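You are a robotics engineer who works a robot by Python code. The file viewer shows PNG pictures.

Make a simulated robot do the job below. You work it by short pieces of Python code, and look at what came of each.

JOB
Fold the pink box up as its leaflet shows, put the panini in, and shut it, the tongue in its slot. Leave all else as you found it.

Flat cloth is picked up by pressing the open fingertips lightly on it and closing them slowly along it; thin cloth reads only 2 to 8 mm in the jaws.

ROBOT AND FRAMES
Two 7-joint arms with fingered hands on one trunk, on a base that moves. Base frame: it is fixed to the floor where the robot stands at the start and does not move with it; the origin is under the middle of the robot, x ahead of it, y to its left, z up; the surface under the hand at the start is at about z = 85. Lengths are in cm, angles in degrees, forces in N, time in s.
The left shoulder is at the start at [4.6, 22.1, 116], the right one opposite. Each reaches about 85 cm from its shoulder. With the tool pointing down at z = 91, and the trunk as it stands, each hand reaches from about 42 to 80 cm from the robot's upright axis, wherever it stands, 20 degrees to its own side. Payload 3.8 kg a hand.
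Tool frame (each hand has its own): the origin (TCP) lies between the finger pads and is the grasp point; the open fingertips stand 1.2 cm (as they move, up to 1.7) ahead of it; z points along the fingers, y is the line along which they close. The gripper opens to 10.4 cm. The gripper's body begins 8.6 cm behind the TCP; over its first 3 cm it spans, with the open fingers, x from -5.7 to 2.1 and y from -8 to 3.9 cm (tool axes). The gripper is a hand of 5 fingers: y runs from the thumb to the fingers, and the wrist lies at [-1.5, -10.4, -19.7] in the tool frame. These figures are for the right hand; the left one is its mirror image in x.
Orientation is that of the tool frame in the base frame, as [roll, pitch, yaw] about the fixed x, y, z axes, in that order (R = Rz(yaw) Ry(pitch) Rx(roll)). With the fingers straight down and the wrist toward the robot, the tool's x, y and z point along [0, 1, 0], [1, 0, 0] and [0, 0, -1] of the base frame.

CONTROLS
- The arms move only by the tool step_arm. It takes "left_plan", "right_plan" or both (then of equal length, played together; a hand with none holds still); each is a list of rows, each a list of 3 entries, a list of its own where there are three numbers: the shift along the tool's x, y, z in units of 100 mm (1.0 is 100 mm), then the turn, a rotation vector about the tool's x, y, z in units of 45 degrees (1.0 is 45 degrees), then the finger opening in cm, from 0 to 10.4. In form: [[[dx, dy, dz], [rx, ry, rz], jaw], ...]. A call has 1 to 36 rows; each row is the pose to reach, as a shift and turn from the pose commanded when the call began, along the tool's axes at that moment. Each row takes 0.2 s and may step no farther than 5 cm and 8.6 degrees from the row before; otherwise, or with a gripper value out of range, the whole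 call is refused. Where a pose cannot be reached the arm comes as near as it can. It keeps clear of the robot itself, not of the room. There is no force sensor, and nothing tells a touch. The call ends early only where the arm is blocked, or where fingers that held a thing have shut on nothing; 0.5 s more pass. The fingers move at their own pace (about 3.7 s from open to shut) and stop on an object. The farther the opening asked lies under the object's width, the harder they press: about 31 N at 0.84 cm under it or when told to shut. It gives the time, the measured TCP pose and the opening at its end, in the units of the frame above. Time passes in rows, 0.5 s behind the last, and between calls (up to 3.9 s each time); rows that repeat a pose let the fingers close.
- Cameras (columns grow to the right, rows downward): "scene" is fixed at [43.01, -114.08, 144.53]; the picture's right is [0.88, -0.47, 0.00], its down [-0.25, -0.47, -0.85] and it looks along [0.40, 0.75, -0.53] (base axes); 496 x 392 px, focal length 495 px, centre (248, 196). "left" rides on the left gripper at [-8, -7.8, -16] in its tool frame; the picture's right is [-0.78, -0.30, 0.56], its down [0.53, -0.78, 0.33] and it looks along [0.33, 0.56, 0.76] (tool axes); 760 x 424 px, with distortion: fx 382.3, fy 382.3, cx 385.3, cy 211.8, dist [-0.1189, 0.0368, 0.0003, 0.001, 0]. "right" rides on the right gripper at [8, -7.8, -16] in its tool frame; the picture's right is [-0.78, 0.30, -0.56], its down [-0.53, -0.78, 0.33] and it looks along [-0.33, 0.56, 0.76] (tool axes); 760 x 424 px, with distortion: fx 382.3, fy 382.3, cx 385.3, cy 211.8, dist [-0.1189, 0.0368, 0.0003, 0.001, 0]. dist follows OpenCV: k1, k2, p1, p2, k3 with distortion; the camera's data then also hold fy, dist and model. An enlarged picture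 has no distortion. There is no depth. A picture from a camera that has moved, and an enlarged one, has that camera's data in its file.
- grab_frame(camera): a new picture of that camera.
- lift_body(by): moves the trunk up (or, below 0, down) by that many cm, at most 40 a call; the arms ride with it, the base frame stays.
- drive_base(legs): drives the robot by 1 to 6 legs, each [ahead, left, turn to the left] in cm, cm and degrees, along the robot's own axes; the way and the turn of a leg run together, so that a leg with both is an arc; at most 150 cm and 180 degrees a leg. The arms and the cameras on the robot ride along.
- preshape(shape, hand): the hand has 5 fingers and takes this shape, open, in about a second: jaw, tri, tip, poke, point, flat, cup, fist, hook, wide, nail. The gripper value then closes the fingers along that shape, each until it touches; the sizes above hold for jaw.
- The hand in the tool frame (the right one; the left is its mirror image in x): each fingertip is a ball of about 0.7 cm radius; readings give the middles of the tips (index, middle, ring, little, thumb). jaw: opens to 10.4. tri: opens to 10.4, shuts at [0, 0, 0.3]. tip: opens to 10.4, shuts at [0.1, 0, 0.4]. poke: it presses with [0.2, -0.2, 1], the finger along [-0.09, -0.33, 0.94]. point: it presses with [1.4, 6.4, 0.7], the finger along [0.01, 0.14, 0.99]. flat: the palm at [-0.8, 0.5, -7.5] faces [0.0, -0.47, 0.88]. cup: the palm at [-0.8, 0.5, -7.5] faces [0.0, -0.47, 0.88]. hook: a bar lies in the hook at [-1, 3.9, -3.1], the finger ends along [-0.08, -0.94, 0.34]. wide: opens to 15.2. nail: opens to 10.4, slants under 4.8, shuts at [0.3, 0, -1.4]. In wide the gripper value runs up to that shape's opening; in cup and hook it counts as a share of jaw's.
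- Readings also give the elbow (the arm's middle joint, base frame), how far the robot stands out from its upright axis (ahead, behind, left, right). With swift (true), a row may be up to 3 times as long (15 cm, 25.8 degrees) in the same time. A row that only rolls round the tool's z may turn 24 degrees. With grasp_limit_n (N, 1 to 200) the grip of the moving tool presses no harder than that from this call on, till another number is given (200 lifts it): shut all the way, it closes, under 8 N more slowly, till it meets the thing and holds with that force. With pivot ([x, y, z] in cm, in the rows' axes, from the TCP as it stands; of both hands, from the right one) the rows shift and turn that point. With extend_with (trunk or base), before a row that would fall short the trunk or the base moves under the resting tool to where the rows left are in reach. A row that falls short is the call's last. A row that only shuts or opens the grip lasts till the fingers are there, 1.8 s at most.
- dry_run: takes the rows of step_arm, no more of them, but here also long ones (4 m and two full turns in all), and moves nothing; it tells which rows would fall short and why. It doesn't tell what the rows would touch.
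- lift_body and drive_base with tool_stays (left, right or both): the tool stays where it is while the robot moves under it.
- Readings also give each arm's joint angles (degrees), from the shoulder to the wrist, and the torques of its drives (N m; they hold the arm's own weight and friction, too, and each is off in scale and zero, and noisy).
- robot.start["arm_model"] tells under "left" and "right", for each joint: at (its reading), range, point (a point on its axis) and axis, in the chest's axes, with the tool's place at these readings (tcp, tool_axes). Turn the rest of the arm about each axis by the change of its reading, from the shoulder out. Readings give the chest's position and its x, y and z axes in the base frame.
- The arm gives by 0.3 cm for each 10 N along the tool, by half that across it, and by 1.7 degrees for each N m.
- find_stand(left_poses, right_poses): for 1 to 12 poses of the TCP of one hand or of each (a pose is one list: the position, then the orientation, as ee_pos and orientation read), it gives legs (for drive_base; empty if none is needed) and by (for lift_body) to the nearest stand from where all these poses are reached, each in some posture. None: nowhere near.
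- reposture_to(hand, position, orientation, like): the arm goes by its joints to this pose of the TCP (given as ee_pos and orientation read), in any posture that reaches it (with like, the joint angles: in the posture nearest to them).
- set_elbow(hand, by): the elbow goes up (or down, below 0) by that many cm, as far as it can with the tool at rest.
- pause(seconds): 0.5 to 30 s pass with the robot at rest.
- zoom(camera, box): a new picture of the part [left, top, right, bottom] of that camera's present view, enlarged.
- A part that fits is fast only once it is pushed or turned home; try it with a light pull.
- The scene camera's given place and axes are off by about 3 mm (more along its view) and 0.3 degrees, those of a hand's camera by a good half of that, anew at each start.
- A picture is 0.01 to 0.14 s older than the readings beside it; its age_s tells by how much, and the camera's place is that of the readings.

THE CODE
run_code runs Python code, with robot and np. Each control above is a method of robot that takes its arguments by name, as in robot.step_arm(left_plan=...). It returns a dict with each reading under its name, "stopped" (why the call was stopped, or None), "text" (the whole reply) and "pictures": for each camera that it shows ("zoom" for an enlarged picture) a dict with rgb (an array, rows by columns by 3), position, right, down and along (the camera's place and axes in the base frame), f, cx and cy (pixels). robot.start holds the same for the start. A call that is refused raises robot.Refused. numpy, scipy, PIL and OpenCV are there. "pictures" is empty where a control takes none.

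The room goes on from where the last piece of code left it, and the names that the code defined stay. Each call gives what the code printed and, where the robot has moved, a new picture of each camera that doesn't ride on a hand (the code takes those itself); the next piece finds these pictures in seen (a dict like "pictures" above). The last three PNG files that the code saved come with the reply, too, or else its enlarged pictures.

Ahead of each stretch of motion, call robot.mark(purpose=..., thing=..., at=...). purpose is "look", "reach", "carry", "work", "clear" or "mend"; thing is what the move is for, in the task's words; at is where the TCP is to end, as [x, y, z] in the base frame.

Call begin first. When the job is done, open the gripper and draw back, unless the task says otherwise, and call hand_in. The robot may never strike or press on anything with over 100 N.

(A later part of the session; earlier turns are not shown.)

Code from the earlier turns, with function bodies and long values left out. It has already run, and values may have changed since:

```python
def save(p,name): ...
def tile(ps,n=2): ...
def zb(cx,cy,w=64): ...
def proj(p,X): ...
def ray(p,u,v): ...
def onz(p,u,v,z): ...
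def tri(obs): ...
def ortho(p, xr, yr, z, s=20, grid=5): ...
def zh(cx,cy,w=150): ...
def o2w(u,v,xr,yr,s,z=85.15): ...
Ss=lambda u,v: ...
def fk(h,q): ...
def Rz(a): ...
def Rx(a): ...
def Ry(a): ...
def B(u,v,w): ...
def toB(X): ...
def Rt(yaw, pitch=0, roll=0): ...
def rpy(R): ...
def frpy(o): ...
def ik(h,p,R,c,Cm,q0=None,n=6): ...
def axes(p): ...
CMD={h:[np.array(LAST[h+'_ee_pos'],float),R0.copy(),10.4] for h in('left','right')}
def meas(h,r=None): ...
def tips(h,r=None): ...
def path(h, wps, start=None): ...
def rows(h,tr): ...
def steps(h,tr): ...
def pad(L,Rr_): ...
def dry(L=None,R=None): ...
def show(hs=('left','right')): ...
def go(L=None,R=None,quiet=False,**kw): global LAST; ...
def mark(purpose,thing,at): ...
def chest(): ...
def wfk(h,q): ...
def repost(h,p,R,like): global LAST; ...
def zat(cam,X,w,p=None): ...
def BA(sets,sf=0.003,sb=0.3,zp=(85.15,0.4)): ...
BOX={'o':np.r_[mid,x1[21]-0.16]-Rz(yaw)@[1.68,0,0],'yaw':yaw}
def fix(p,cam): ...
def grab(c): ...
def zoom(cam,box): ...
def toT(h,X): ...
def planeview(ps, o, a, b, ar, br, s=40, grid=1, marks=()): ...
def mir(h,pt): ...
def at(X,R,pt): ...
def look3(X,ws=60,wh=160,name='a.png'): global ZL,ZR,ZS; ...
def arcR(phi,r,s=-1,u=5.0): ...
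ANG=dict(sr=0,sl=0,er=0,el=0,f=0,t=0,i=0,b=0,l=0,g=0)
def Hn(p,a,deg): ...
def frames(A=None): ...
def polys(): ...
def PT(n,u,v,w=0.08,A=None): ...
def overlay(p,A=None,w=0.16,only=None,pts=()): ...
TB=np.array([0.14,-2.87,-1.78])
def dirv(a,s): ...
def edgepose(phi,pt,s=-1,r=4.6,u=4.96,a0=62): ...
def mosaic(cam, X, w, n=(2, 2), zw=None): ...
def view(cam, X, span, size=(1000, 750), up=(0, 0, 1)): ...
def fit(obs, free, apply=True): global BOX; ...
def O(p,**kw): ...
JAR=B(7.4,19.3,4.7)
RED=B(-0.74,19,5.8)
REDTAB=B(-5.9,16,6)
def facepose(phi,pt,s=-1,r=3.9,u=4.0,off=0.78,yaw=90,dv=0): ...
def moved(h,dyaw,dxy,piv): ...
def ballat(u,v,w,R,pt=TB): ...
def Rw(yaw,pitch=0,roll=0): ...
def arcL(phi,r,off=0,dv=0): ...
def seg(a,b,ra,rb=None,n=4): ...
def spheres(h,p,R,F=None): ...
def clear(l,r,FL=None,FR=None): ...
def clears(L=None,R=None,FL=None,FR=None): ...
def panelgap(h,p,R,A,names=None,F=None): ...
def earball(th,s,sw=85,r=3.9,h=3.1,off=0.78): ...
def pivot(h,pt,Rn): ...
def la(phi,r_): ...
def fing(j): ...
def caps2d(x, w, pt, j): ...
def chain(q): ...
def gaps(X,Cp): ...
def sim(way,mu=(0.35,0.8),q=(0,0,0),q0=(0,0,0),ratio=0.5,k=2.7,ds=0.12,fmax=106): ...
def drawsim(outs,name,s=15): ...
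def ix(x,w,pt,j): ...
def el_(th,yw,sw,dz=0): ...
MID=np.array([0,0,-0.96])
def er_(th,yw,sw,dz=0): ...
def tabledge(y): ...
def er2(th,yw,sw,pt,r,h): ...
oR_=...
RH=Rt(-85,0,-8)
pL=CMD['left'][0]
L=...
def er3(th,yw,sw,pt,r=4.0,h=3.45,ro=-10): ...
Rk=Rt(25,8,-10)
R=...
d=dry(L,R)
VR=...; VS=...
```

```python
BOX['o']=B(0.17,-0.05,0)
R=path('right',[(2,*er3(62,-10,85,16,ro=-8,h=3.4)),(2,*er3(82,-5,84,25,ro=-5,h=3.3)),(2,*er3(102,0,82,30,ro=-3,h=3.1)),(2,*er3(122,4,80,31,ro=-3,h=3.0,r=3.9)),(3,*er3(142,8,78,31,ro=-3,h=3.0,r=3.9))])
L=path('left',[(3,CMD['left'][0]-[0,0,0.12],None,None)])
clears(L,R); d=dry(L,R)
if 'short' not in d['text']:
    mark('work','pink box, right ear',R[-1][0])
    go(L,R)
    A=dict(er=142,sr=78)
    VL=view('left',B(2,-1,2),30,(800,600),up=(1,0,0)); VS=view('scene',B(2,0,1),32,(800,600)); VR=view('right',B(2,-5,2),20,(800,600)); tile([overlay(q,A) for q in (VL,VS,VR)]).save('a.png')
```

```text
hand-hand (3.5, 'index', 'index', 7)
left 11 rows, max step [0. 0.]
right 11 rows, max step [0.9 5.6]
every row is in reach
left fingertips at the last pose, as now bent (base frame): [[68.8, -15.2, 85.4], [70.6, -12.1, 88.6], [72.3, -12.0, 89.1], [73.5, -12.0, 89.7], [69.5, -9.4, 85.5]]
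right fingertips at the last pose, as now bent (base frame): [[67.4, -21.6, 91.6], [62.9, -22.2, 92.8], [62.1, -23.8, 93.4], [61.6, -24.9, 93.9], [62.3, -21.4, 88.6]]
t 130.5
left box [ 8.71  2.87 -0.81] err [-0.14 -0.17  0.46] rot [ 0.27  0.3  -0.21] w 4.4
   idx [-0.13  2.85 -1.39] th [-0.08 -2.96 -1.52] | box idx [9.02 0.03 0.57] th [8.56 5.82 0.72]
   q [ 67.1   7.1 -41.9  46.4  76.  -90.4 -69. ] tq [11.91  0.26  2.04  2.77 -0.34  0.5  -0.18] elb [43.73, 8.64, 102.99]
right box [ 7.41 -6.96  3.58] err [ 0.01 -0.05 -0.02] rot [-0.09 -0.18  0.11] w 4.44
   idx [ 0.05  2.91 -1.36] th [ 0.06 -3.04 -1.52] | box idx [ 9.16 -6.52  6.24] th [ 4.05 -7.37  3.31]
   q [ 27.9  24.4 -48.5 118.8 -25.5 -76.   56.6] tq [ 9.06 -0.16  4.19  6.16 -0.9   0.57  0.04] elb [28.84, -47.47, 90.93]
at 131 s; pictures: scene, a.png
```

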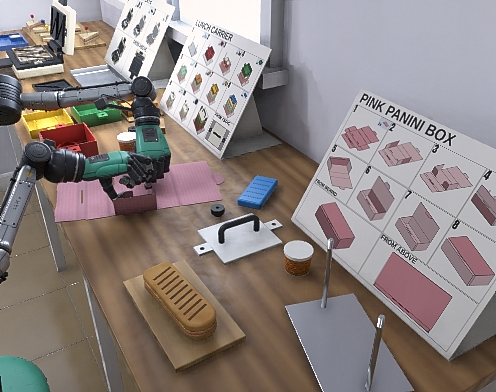

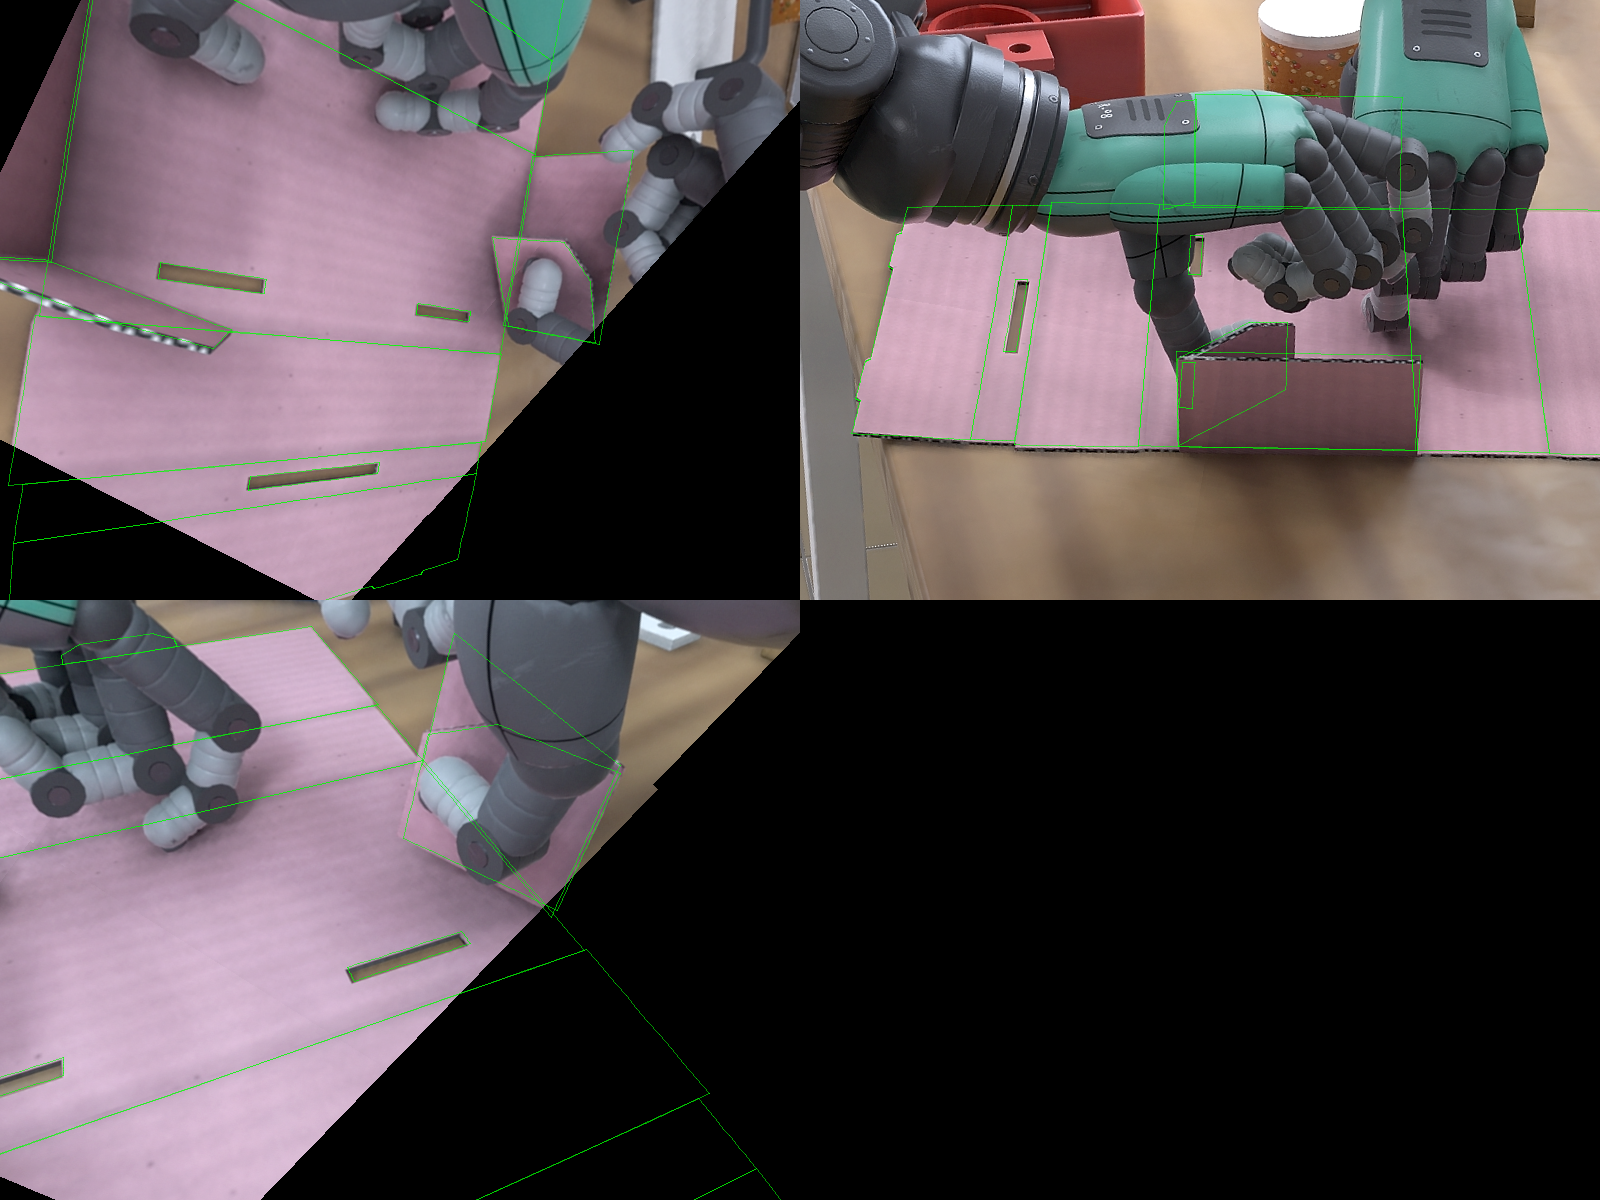

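```python
Rk=Rt(15,21)
R=path('right',[(7,None,None,None),(3,*er3(112,9,78,31,ro=-3,h=3.0,r=3.9)),(3,*er3(80,10,79,31,ro=-2,h=3.0,r=3.9)),(3,ballat(-4.5,-6.0,3.8,Rt(12,28)),Rt(12,28),None),(6,ballat(-12.0,-7.7,1.6,Rk),Rk,None),(3,ballat(-12.1,-7.8,-0.65,Rk),None,None)])
clears(R=R); d=dry(R=R)
if 'short' not in d['text']:
    mark('reach','pink box, front wall',R[-1][0])
    go(R=R)
    A=dict(er=77,sr=76)
    VL=view('left',B(2,-1,2),30,(800,600),up=(1,0,0)); VS=view('scene',B(-4,-6,1),24,(800,600)); VR=view('right',B(-7,-4,0),20,(800,600)); tile([overlay(q,A) for q in (VL,VS,VR)]).save('a.png')
```

```text
hand-hand (3.3, 'palm', 'index', 9)
right 25 rows, max step [1.6 1.4]
every row is in reach
right fingertips at the last pose, as now bent (base frame): [[51.9, -18.3, 86.4], [47.7, -19.5, 88.3], [47.2, -21.1, 88.9], [47.0, -22.3, 89.4], [46.4, -18.5, 84.4]]
t 135.9
left box [ 8.71  2.87 -0.84] err [-0.14 -0.17  0.43] rot [ 0.27  0.3  -0.21] w 4.46
   idx [-0.13  2.85 -1.39] th [-0.08 -2.96 -1.52] | box idx [9.02 0.03 0.54] th [8.56 5.82 0.69]
   q [ 67.1   7.1 -42.   46.4  76.  -90.4 -69.1] tq [12.22  0.38  2.57  2.5  -0.3   0.44 -0.18] elb [43.73, 8.64, 102.99]
right box [-8.86 -7.02 -1.36] err [-0.    0.05 -0.08] rot [-0.2   0.23 -0.04] w 4.44
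   idx [ 0.05  2.91 -1.36] th [ 0.06 -3.04 -1.52] | box idx [-6.73 -6.4   0.96] th [-12.14  -7.85  -1.04]
   q [ 11.5  30.9 -58.5 136.6 -31.  -82.   60.1] tq [ 4.74  0.23  2.58  6.39 -0.91  0.54  0.04] elb [20.85, -49.94, 89.8]
at 136 s; pictures: scene, a.png
```

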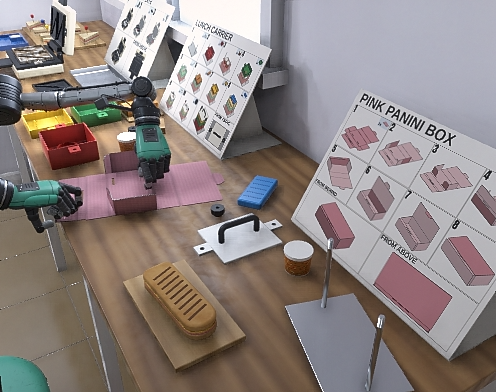

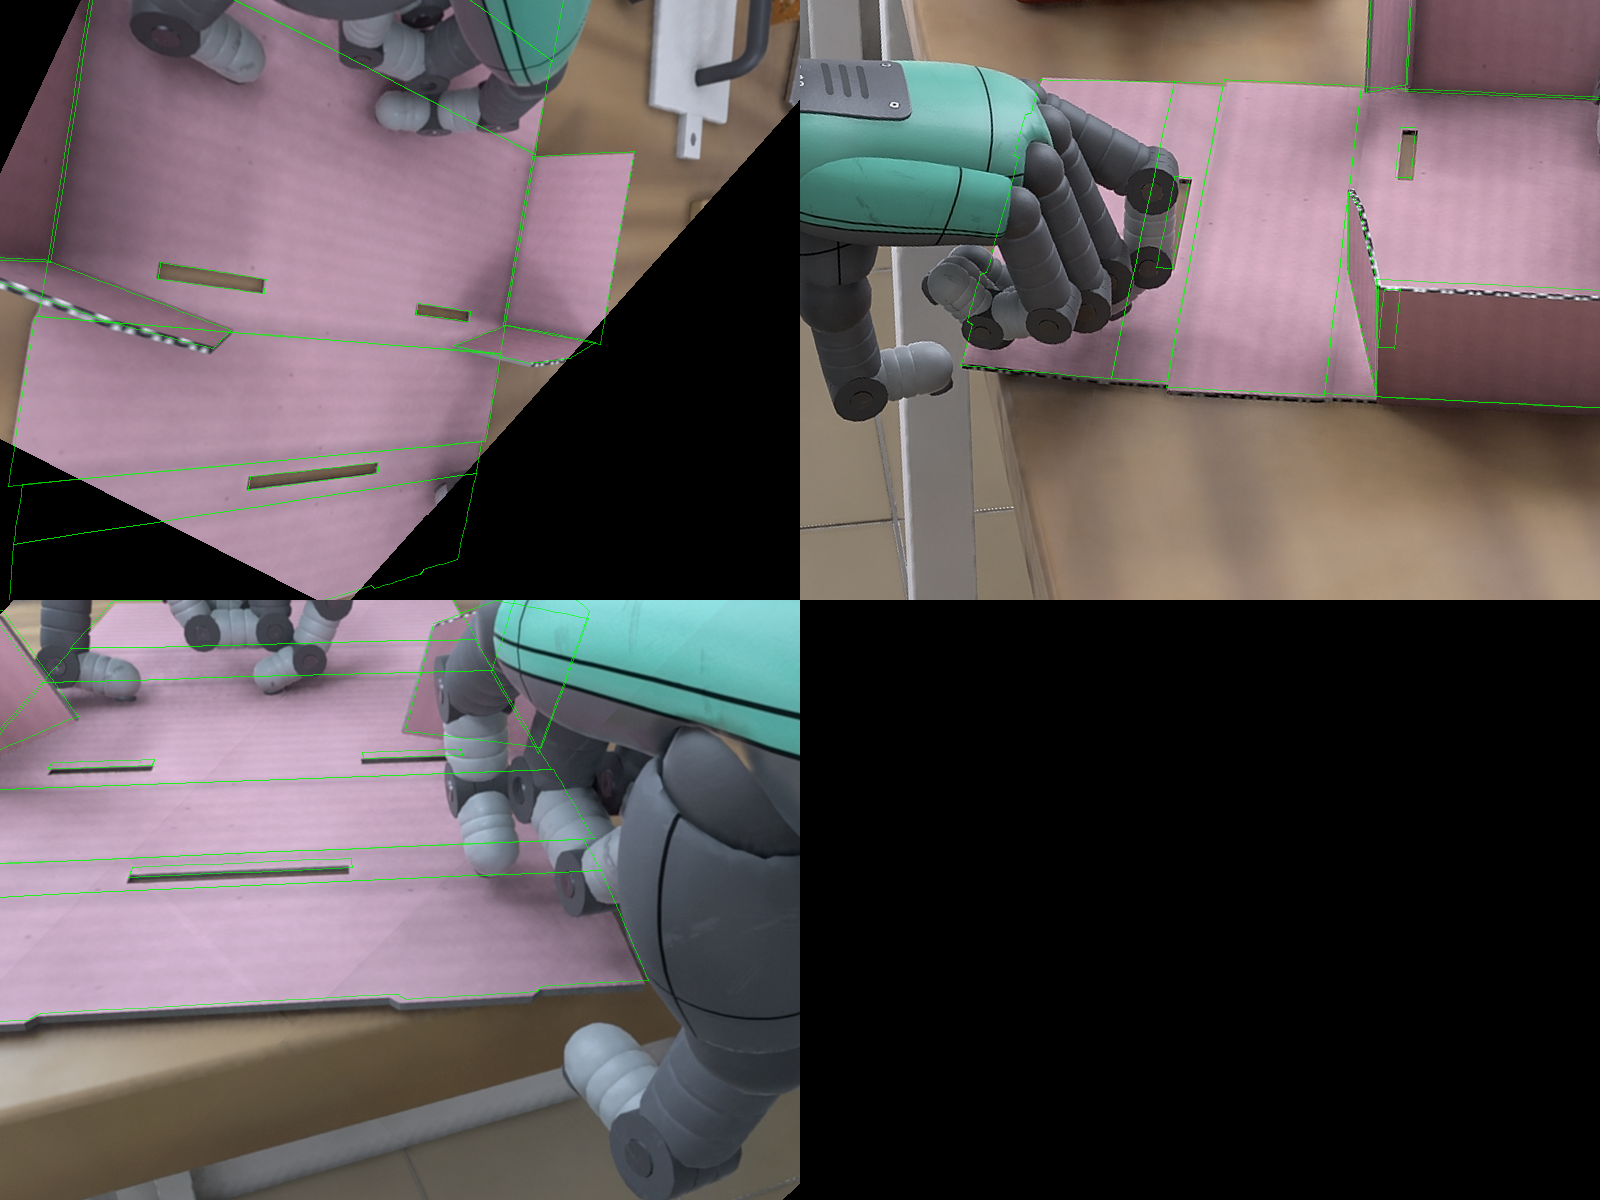

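```python
ANG.update(er=77,sr=76)
def tw(u,v,w,yaw,pt,j,ro=0):
    Rk=Rt(yaw,pt,ro); return at(B(u,v,w),Rk,fing(j)[1]['tb']),Rk,j
R=path('right',[(2,*tw(-11.15,-8.1,-0.65,15,21,4.4)),(2,*tw(-11.05,-8.1,0.1,15,21,4.4)),(2,*tw(-10.92,-8.1,0.9,15,21,4.4)),(2,*tw(-9.9,-8.0,1.8,15,20,4.4)),(3,*tw(-8.4,-7.3,4.8,14,18,4.4)),(3,*tw(-6.1,-6.7,7.1,12,17,4.4)),(3,*tw(-2.5,-6.1,8.6,8,20,4.4))])
clears(R=R); d=dry(R=R)
if 'short' not in d['text']:
    mark('work','pink box, front wall',R[-1][0])
    go(R=R)
    A=dict(f=60,t=29,i=15)
    VL=view('left',B(2,-1,3),30,(800,600),up=(1,0,0)); VS=view('scene',B(1,-6,4),26,(800,600)); VR=view('right',B(-1,-1,5),26,(800,600)); tile([overlay(q,A) for q in (VL,VS,VR)]).save('a.png')
```

```text
hand-hand (6.4, 'palm', 'index', 16)
right 17 rows, max step [1.5 1.7]
every row is in reach
right fingertips at the last pose, as now bent (base frame): [[61.7, -19.3, 95.5], [57.4, -20.0, 97.5], [56.7, -21.6, 98.2], [56.3, -22.7, 98.7], [56.1, -18.9, 93.6]]
t 139.8
left box [ 8.84  2.99 -0.81] err [-0.   -0.05  0.46] rot [ 0.27  0.3  -0.21] w 4.44
   idx [-0.08  3.05 -1.42] th [-0.08 -2.96 -1.52] | box idx [ 9.23 -0.04  0.59] th [8.7  5.94 0.72]
   q [ 67.1   7.1 -41.9  46.4  76.  -90.4 -69.1] tq [12.09 -0.23  2.43  2.23 -0.23  0.17 -0.15] elb [43.73, 8.64, 102.99]
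right box [ 0.73 -5.82  7.94] err [-0.06 -0.05  0.03] rot [ 0.1   0.2  -0.26] w 4.43
   idx [ 0.05  2.91 -1.36] th [ 0.06 -3.04 -1.52] | box idx [ 2.98 -5.45 10.21] th [-2.61 -6.25  8.33]
   q [ 29.6  18.1 -46.7 129.5 -16.  -95.7  49. ] tq [ 8.99 -1.25  3.34  5.69 -0.98  0.82  0.03] elb [29.89, -44.05, 90.49]
at 140 s; pictures: scene, a.png
```

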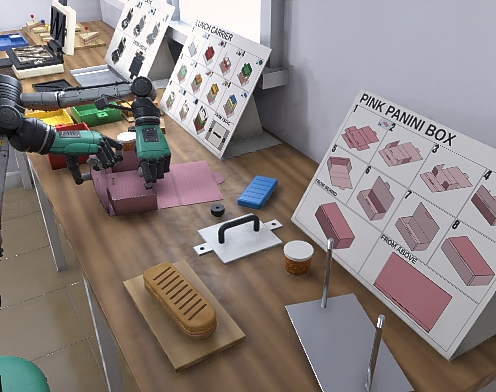

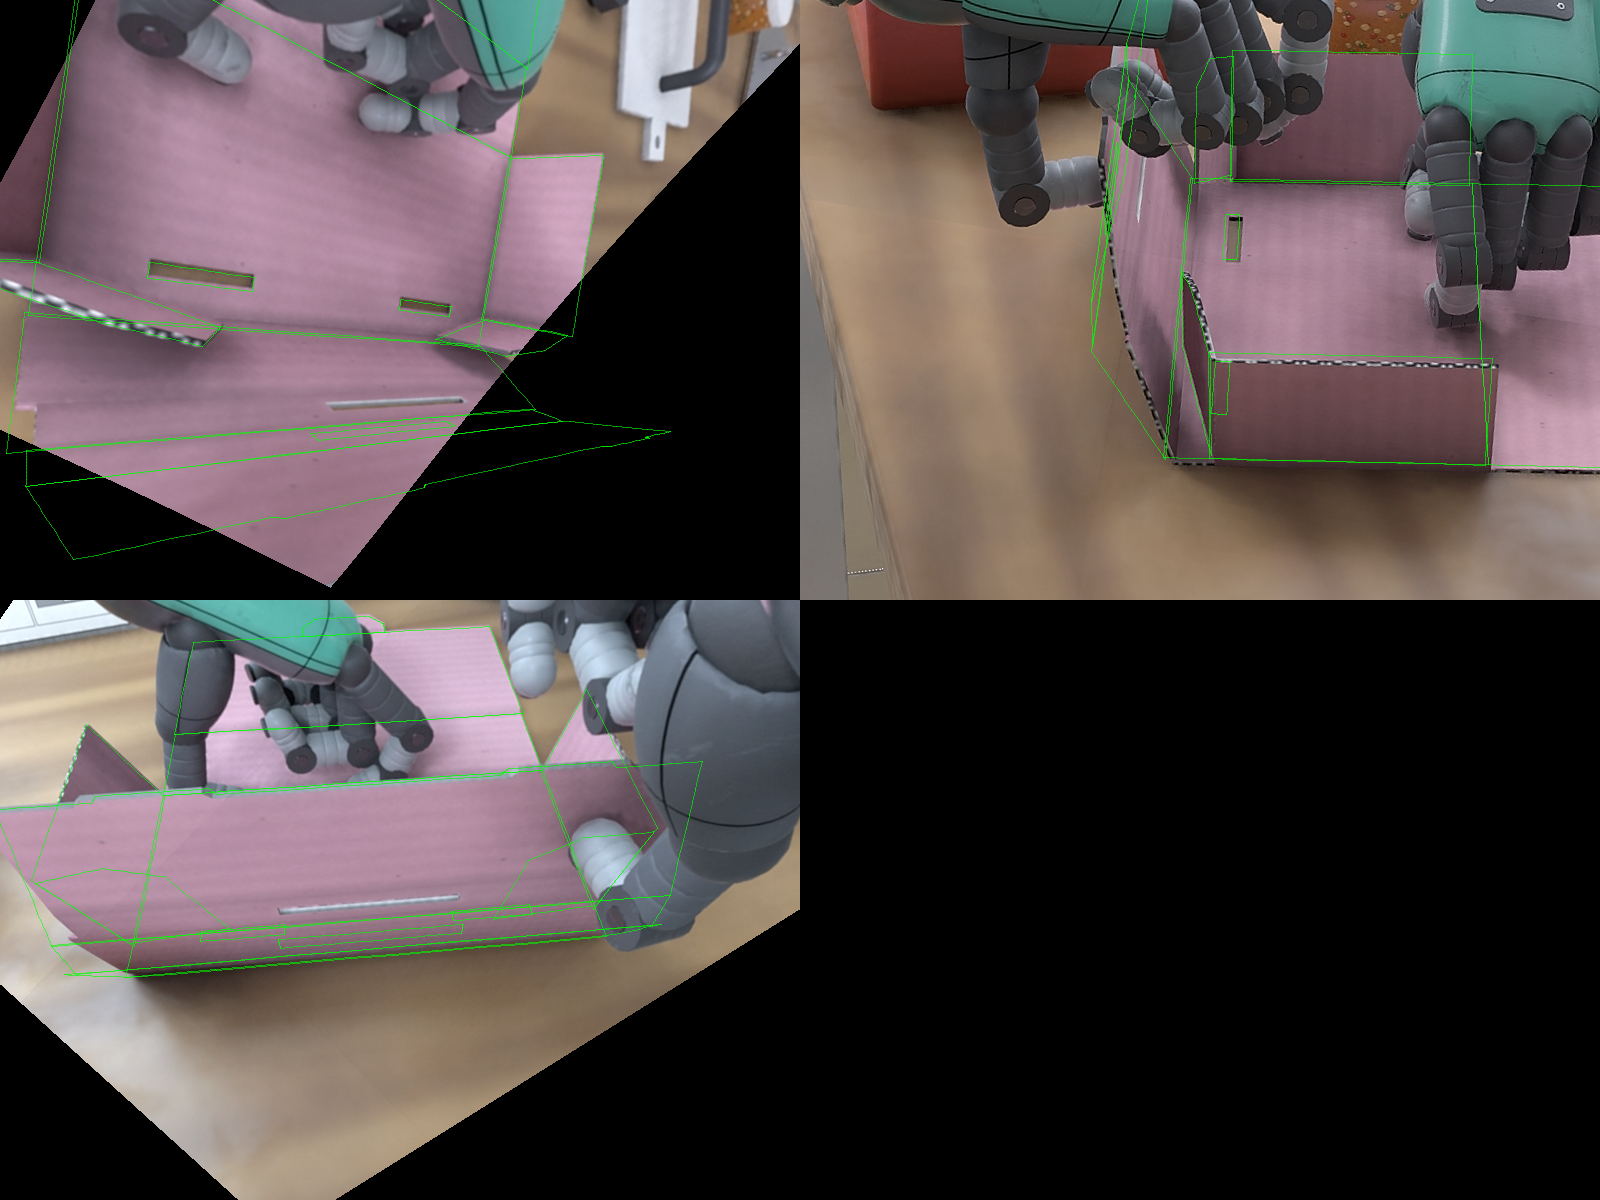

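```python
R=path('right',[(3,*tw(0.6,-5.8,8.3,5,27,4.4)),(3,*tw(2.6,-5.6,7.5,2,28,4.4)),(2,*tw(3.4,-5.6,6.8,1,25,4.4))])
clears(R=R); d=dry(R=R)
if 'short' not in d['text']:
    mark('work','pink box, front wall',R[-1][0])
    go(R=R)
    A=dict(f=100,t=50,i=18)
    VL=view('left',B(3,1,3),30,(800,600),up=(1,0,0)); VS=view('scene',B(3,-6,4),22,(800,600)); VR=view('right',B(2,-1,4),26,(800,600)); tile([overlay(q,A) for q in (VL,VS,VR)]).save('a.png')
```

```text
hand-hand (3.9, 'palm', 'index', 7)
right 8 rows, max step [1.2 2.5]
every row is in reach
right fingertips at the last pose, as now bent (base frame): [[67.3, -20.7, 94.2], [62.8, -20.8, 95.8], [61.9, -22.3, 96.4], [61.3, -23.4, 96.9], [62.1, -19.7, 91.8]]
t 142.0
left box [ 8.83  3.01 -0.82] err [-0.02 -0.03  0.45] rot [ 0.27  0.3  -0.21] w 4.44
   idx [-0.08  3.05 -1.42] th [-0.08 -2.96 -1.52] | box idx [ 9.21 -0.03  0.58] th [8.69 5.96 0.71]
   q [ 67.1   7.1 -41.9  46.3  76.  -90.4 -69.2] tq [12.1  -0.42  2.32  2.26  0.    0.18 -0.14] elb [43.73, 8.64, 102.99]
right box [ 6.75 -5.92  6.74] err [-0.   -0.24  0.34] rot [-0.1  -0.04 -0.15] w 4.41
   idx [ 0.05  2.91 -1.36] th [ 0.06 -3.04 -1.52] | box idx [ 8.81 -5.83  9.21] th [ 3.35 -5.93  6.83]
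   q [ 32.2  15.9 -46.1 118.1 -22.8 -89.2  54. ] tq [ 7.01 -1.74  1.04  4.03  0.4   0.37  0.12] elb [31.19, -42.91, 90.82]
at 142 s; pictures: scene, a.png
```

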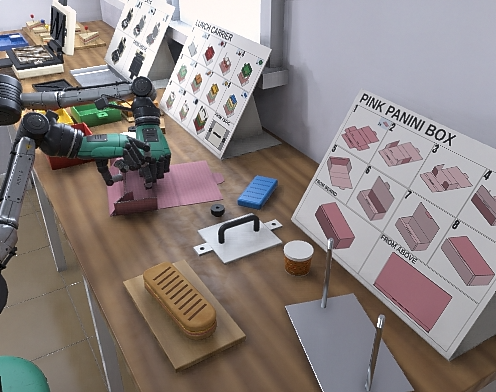

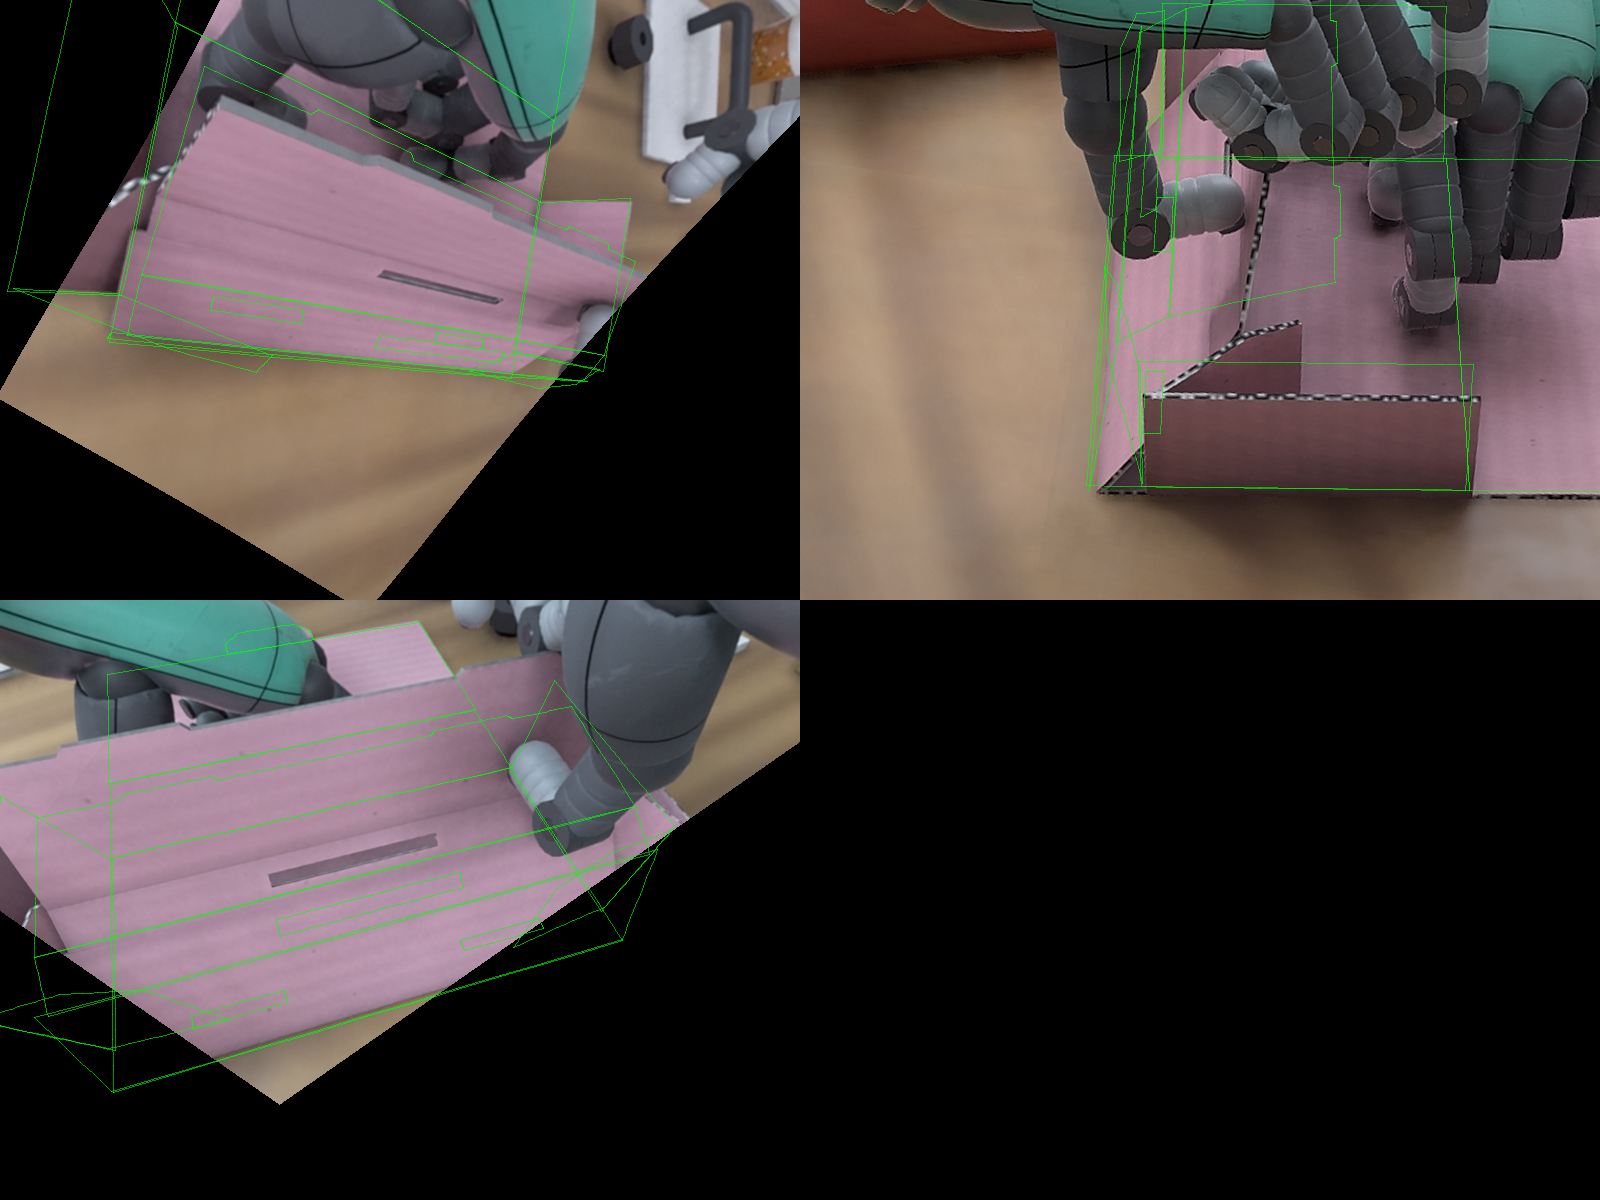

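```python
R=path('right',[(2,*tw(2.8,-5.7,8.2,1,25,4.4)),(3,*tw(-0.2,-5.7,9.3,1,24,4.4)),(3,*tw(-2.8,-5.7,9.4,1,22,4.4))])
mark('mend','pink box, front wall',R[-1][0]); go(R=R)
VL=view('left',B(2,1,3),30,(800,600),up=(1,0,0)); VS=view('scene',B(1,-6,5),22,(1000,800)); VR=view('right',B(0,-1,5),28,(800,600)); tile([VL,VR]).save('b.png'); save(VS,'a.png')
```

```text
t 144.1
left box [ 8.85  3.01 -0.81] err [ 0.   -0.03  0.46] rot [ 0.17  0.3  -0.21] w 4.44
   idx [-0.08  3.05 -1.42] th [-0.08 -2.96 -1.52] | box idx [ 9.23 -0.02  0.6 ] th [8.7  5.97 0.72]
   q [ 67.1   7.  -41.9  46.1  76.  -90.4 -69.3] tq [11.26  0.25  2.23  2.78 -0.14  0.18 -0.06] elb [43.44, 8.38, 102.98]
right box [ 0.44 -5.78  8.86] err [-0.09  0.01  0.04] rot [-0.1   0.17 -0.16] w 4.43
   idx [ 0.05  2.91 -1.36] th [ 0.06 -3.04 -1.52] | box idx [ 2.62 -5.68 11.21] th [-2.95 -5.79  9.12]
   q [  30.3   14.   -49.3  127.9  -24.8 -100.8   51.7] tq [ 9.   -2.76  3.12  5.33 -0.68  0.51 -0.04] elb [30.41, -41.96, 90.0]
at 144 s; pictures: scene, b.png, a.png
```

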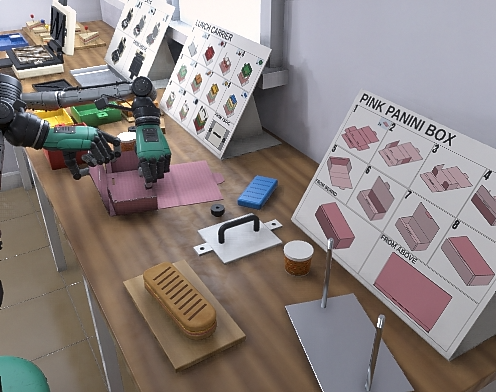

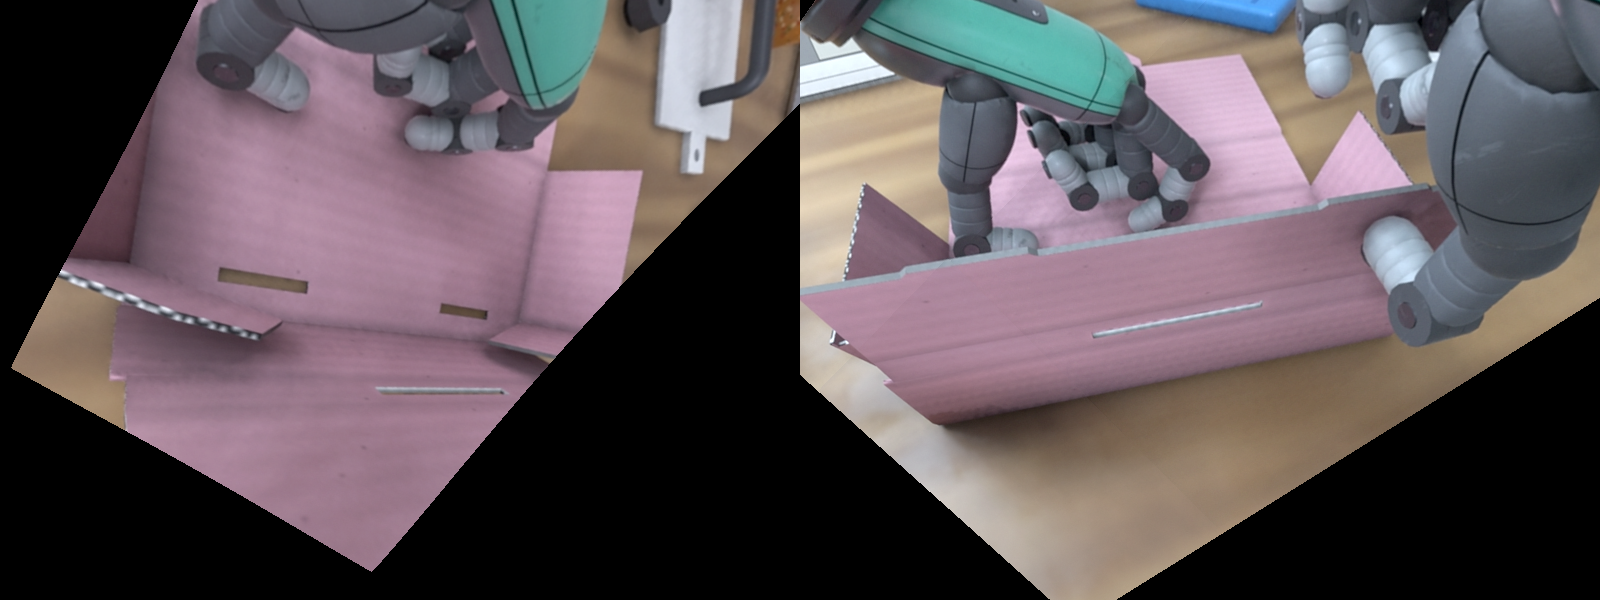

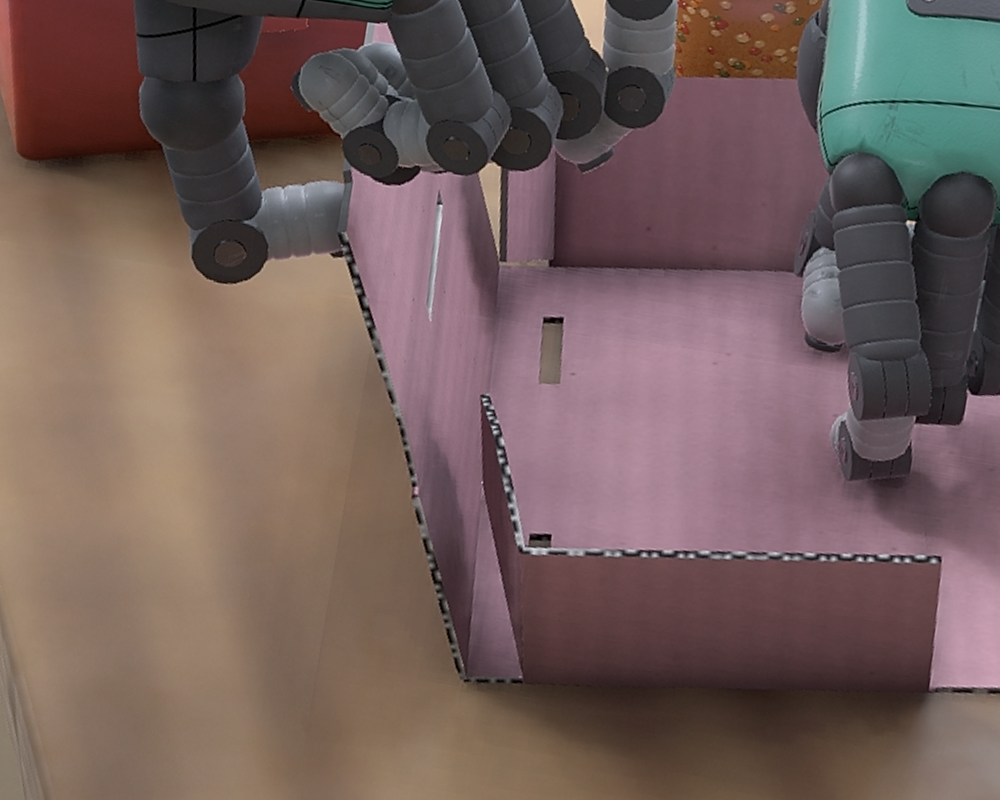

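```python
ANG.update(f=77,t=6,i=-8,sr=70,er=78)
obs=[(VS,'base',(0,-9.6,0.08),(463,679)),(VS,'f',(-4.64,-9.64,.08),(415,494)),(VS,'i',(-10.8,-9.03,.08),(342,234)),(VS,'t',(-6.3,-9.33,.08),(401,420))]+O(VS,ls3=(543,317),ls1=(563,317),ls4=(539,383),ls2=(560,384),rs3=(529,534),rs1=(551,534),rbo=(941,556),rfo=(523,547),rbi=(931,687))+[(VS,'er',(-3.61,-13.2,.08),(485,397))]
fit(obs,['x','y','yaw','f','t','i','sr','er'])
tile([overlay(q) for q in (VL,VR,VS)]).save('a.png')
```

```text
delta {'x': 0.12, 'y': -0.12, 'yaw': 0.36, 'f': 2.38, 't': -5.99, 'i': 3.12, 'sr': -3.33, 'er': 1.21} res [0.14 0.12 0.09 0.12 0.04 0.03 0.02 0.03 0.06 0.05 0.03 0.02 0.08 0.02]
[ 60.01 -13.55  85.31] -11.85 {'sr': 66.7, 'sl': 65.8, 'er': 79.2, 'el': 76.7, 'f': 79.4, 't': 0.0, 'i': -4.9, 'b': 0.0, 'l': 0.0, 'g': 0.0}
at 144 s; pictures: a.png
```

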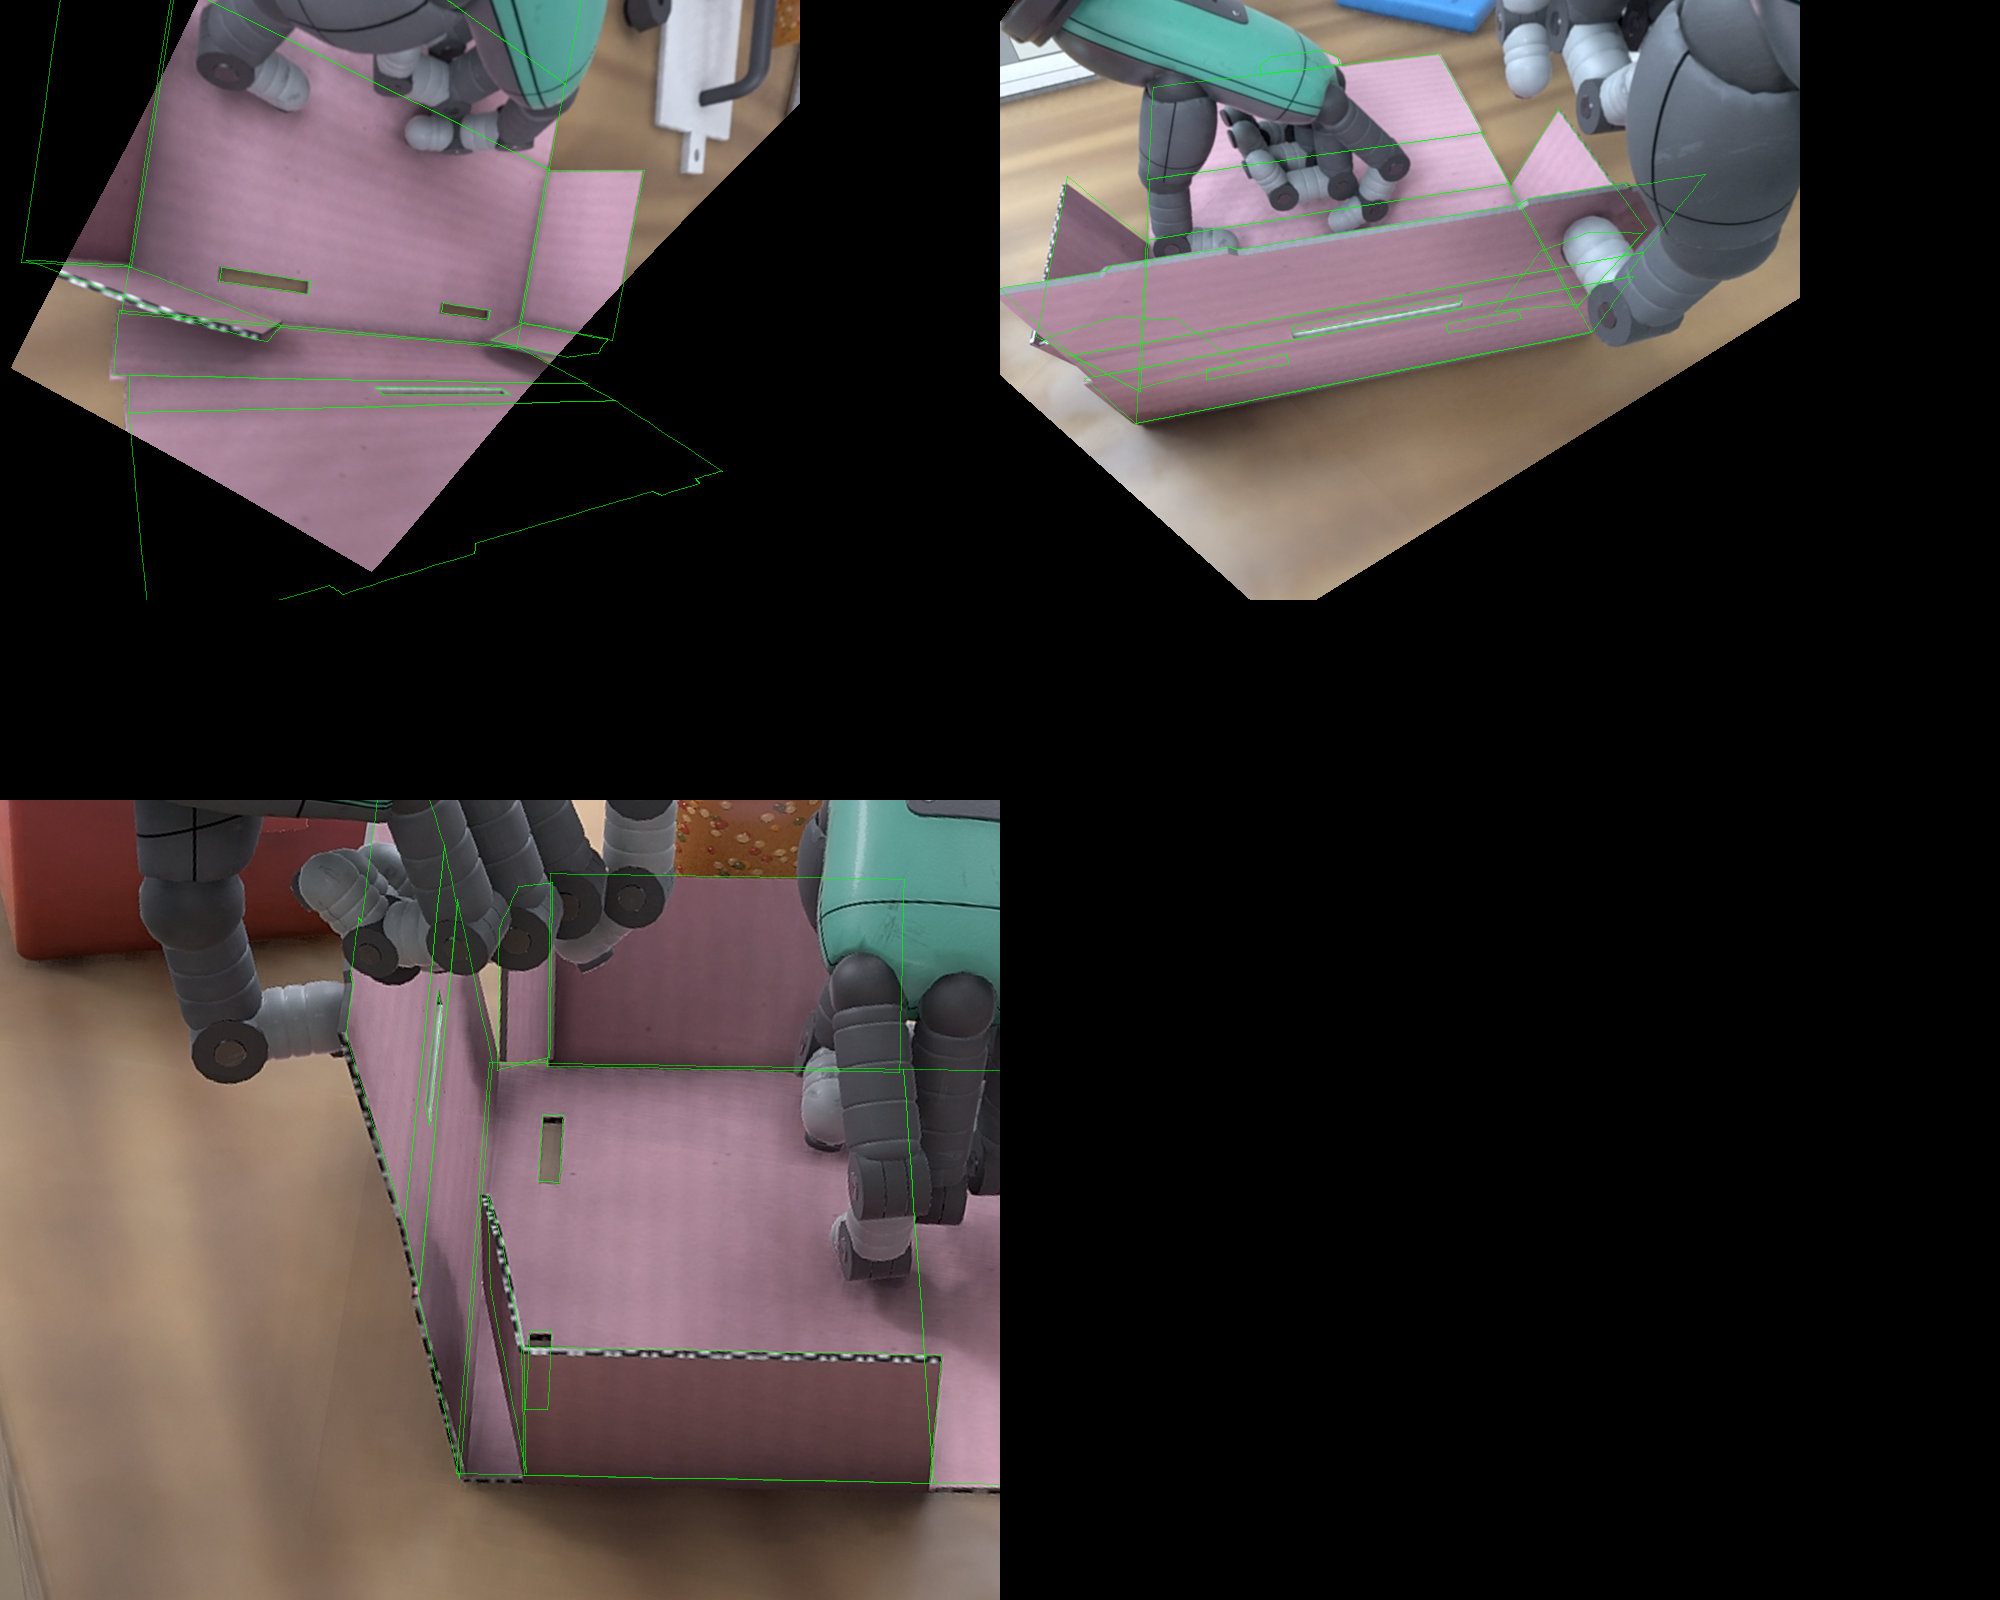

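```python
Rp=Rt(-90,0,3); PB=np.array([0,0,-1.75])
pL=CMD['left'][0]
L=path('left',[(3,None,None,None),(4,at(B(9.0,3.8,6.0),Rt(-87,0,-3),PB),Rt(-87,0,-3),4.8),(5,at(B(8.8,9.9,5.9),Rp,PB),Rp,None),(4,at(B(8.8,9.95,4.05),Rp,PB),None,None),(8,at(B(8.8,9.5,4.1),Rp,PB),None,0.0),(10,None,None,None)])
R=path('right',[(5,*tw(-3.7,-11.8,9.8,14,24,4.4)),(5,*tw(3.5,-14.0,7.2,38,29,4.4)),(6,*tw(8.8,-12.5,3.4,55,31,4.4)),(8,*tw(8.8,-10.2,3.5,55,31,4.4)),(10,None,None,None)])
clears(L,R); d=dry(L,R)
A=dict(f=74); print(min((panelgap('left',p,r,A,['sl','el','f','t','i'],fing(4.8)[0])[0],i) for i,(p,r,j) in enumerate(L[:16])),min((panelgap('right',p,r,A,['sr','er','f','t','i'])[0],i) for i,(p,r,j) in enumerate(R[:16]) if i>3))
if 'short' not in d['text']:
    mark('mend','pink box, side walls',R[-1][0])
    go(L,R,grasp_limit_n=10)
    A=dict(f=74,sl=91,sr=91)
    VL=view('left',B(4,4,3),30,(800,600),up=(1,0,0)); VS=view('scene',B(3,-2,4),30,(800,600)); VR=view('right',B(3,-5,3),24,(800,600)); tile([overlay(q,A) for q in (VL,VS,VR)]).save('a.png')
```

```text
hand-hand (8.0, 'palm', 'index', 0)
left 34 rows, max step [1.7 1.3]
right 34 rows, max step [1.6 4.9]
every row is in reach
left fingertips at the last pose, as now bent (base frame): [[69.7, -9.0, 89.0], [71.2, -5.8, 92.4], [72.8, -5.8, 93.3], [73.9, -5.9, 94.0], [71.0, -3.1, 89.1]]
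right fingertips at the last pose, as now bent (base frame): [[70.3, -21.9, 91.5], [67.7, -25.7, 92.6], [68.3, -27.3, 93.1], [68.8, -28.4, 93.6], [66.6, -25.3, 88.5]]
((0.57, 'sl', 'thumb'), 0) ((0.6, 'sr', 'tdist'), 15)
t 151.7
left box [8.66 9.35 2.3 ] err [-0.23 -0.15 -0.05] rot [-0.01 -0.    0.15] w 0.0
   idx [-0.49  0.3  -1.54] th [-0.29 -0.93 -1.55] | box idx [8.09 9.06 3.81] th [ 8.3  10.28  3.83]
   q [ 63.5  17.5 -37.5  60.5  76.9 -92.4 -76.5] tq [16.12 -0.39  5.15  5.1   1.11  0.2   0.06] elb [41.85, 13.89, 102.11]
right box [10.86 -7.53  3.4 ] err [ 0.01 -0.02 -0.05] rot [ 0.1  -0.3   0.11] w 4.35
   idx [ 0.05  2.91 -1.36] th [ 0.06 -3.04 -1.52] | box idx [11.85 -6.03  6.06] th [  8.86 -10.27   3.14]
   q [ 41.3  49.5 -48.4 106.6  56.1 -25.4   0.6] tq [11.51  3.2   6.95  4.9   0.25  1.28  0.05] elb [30.45, -57.67, 100.1]
at 152 s; pictures: scene, a.png
```

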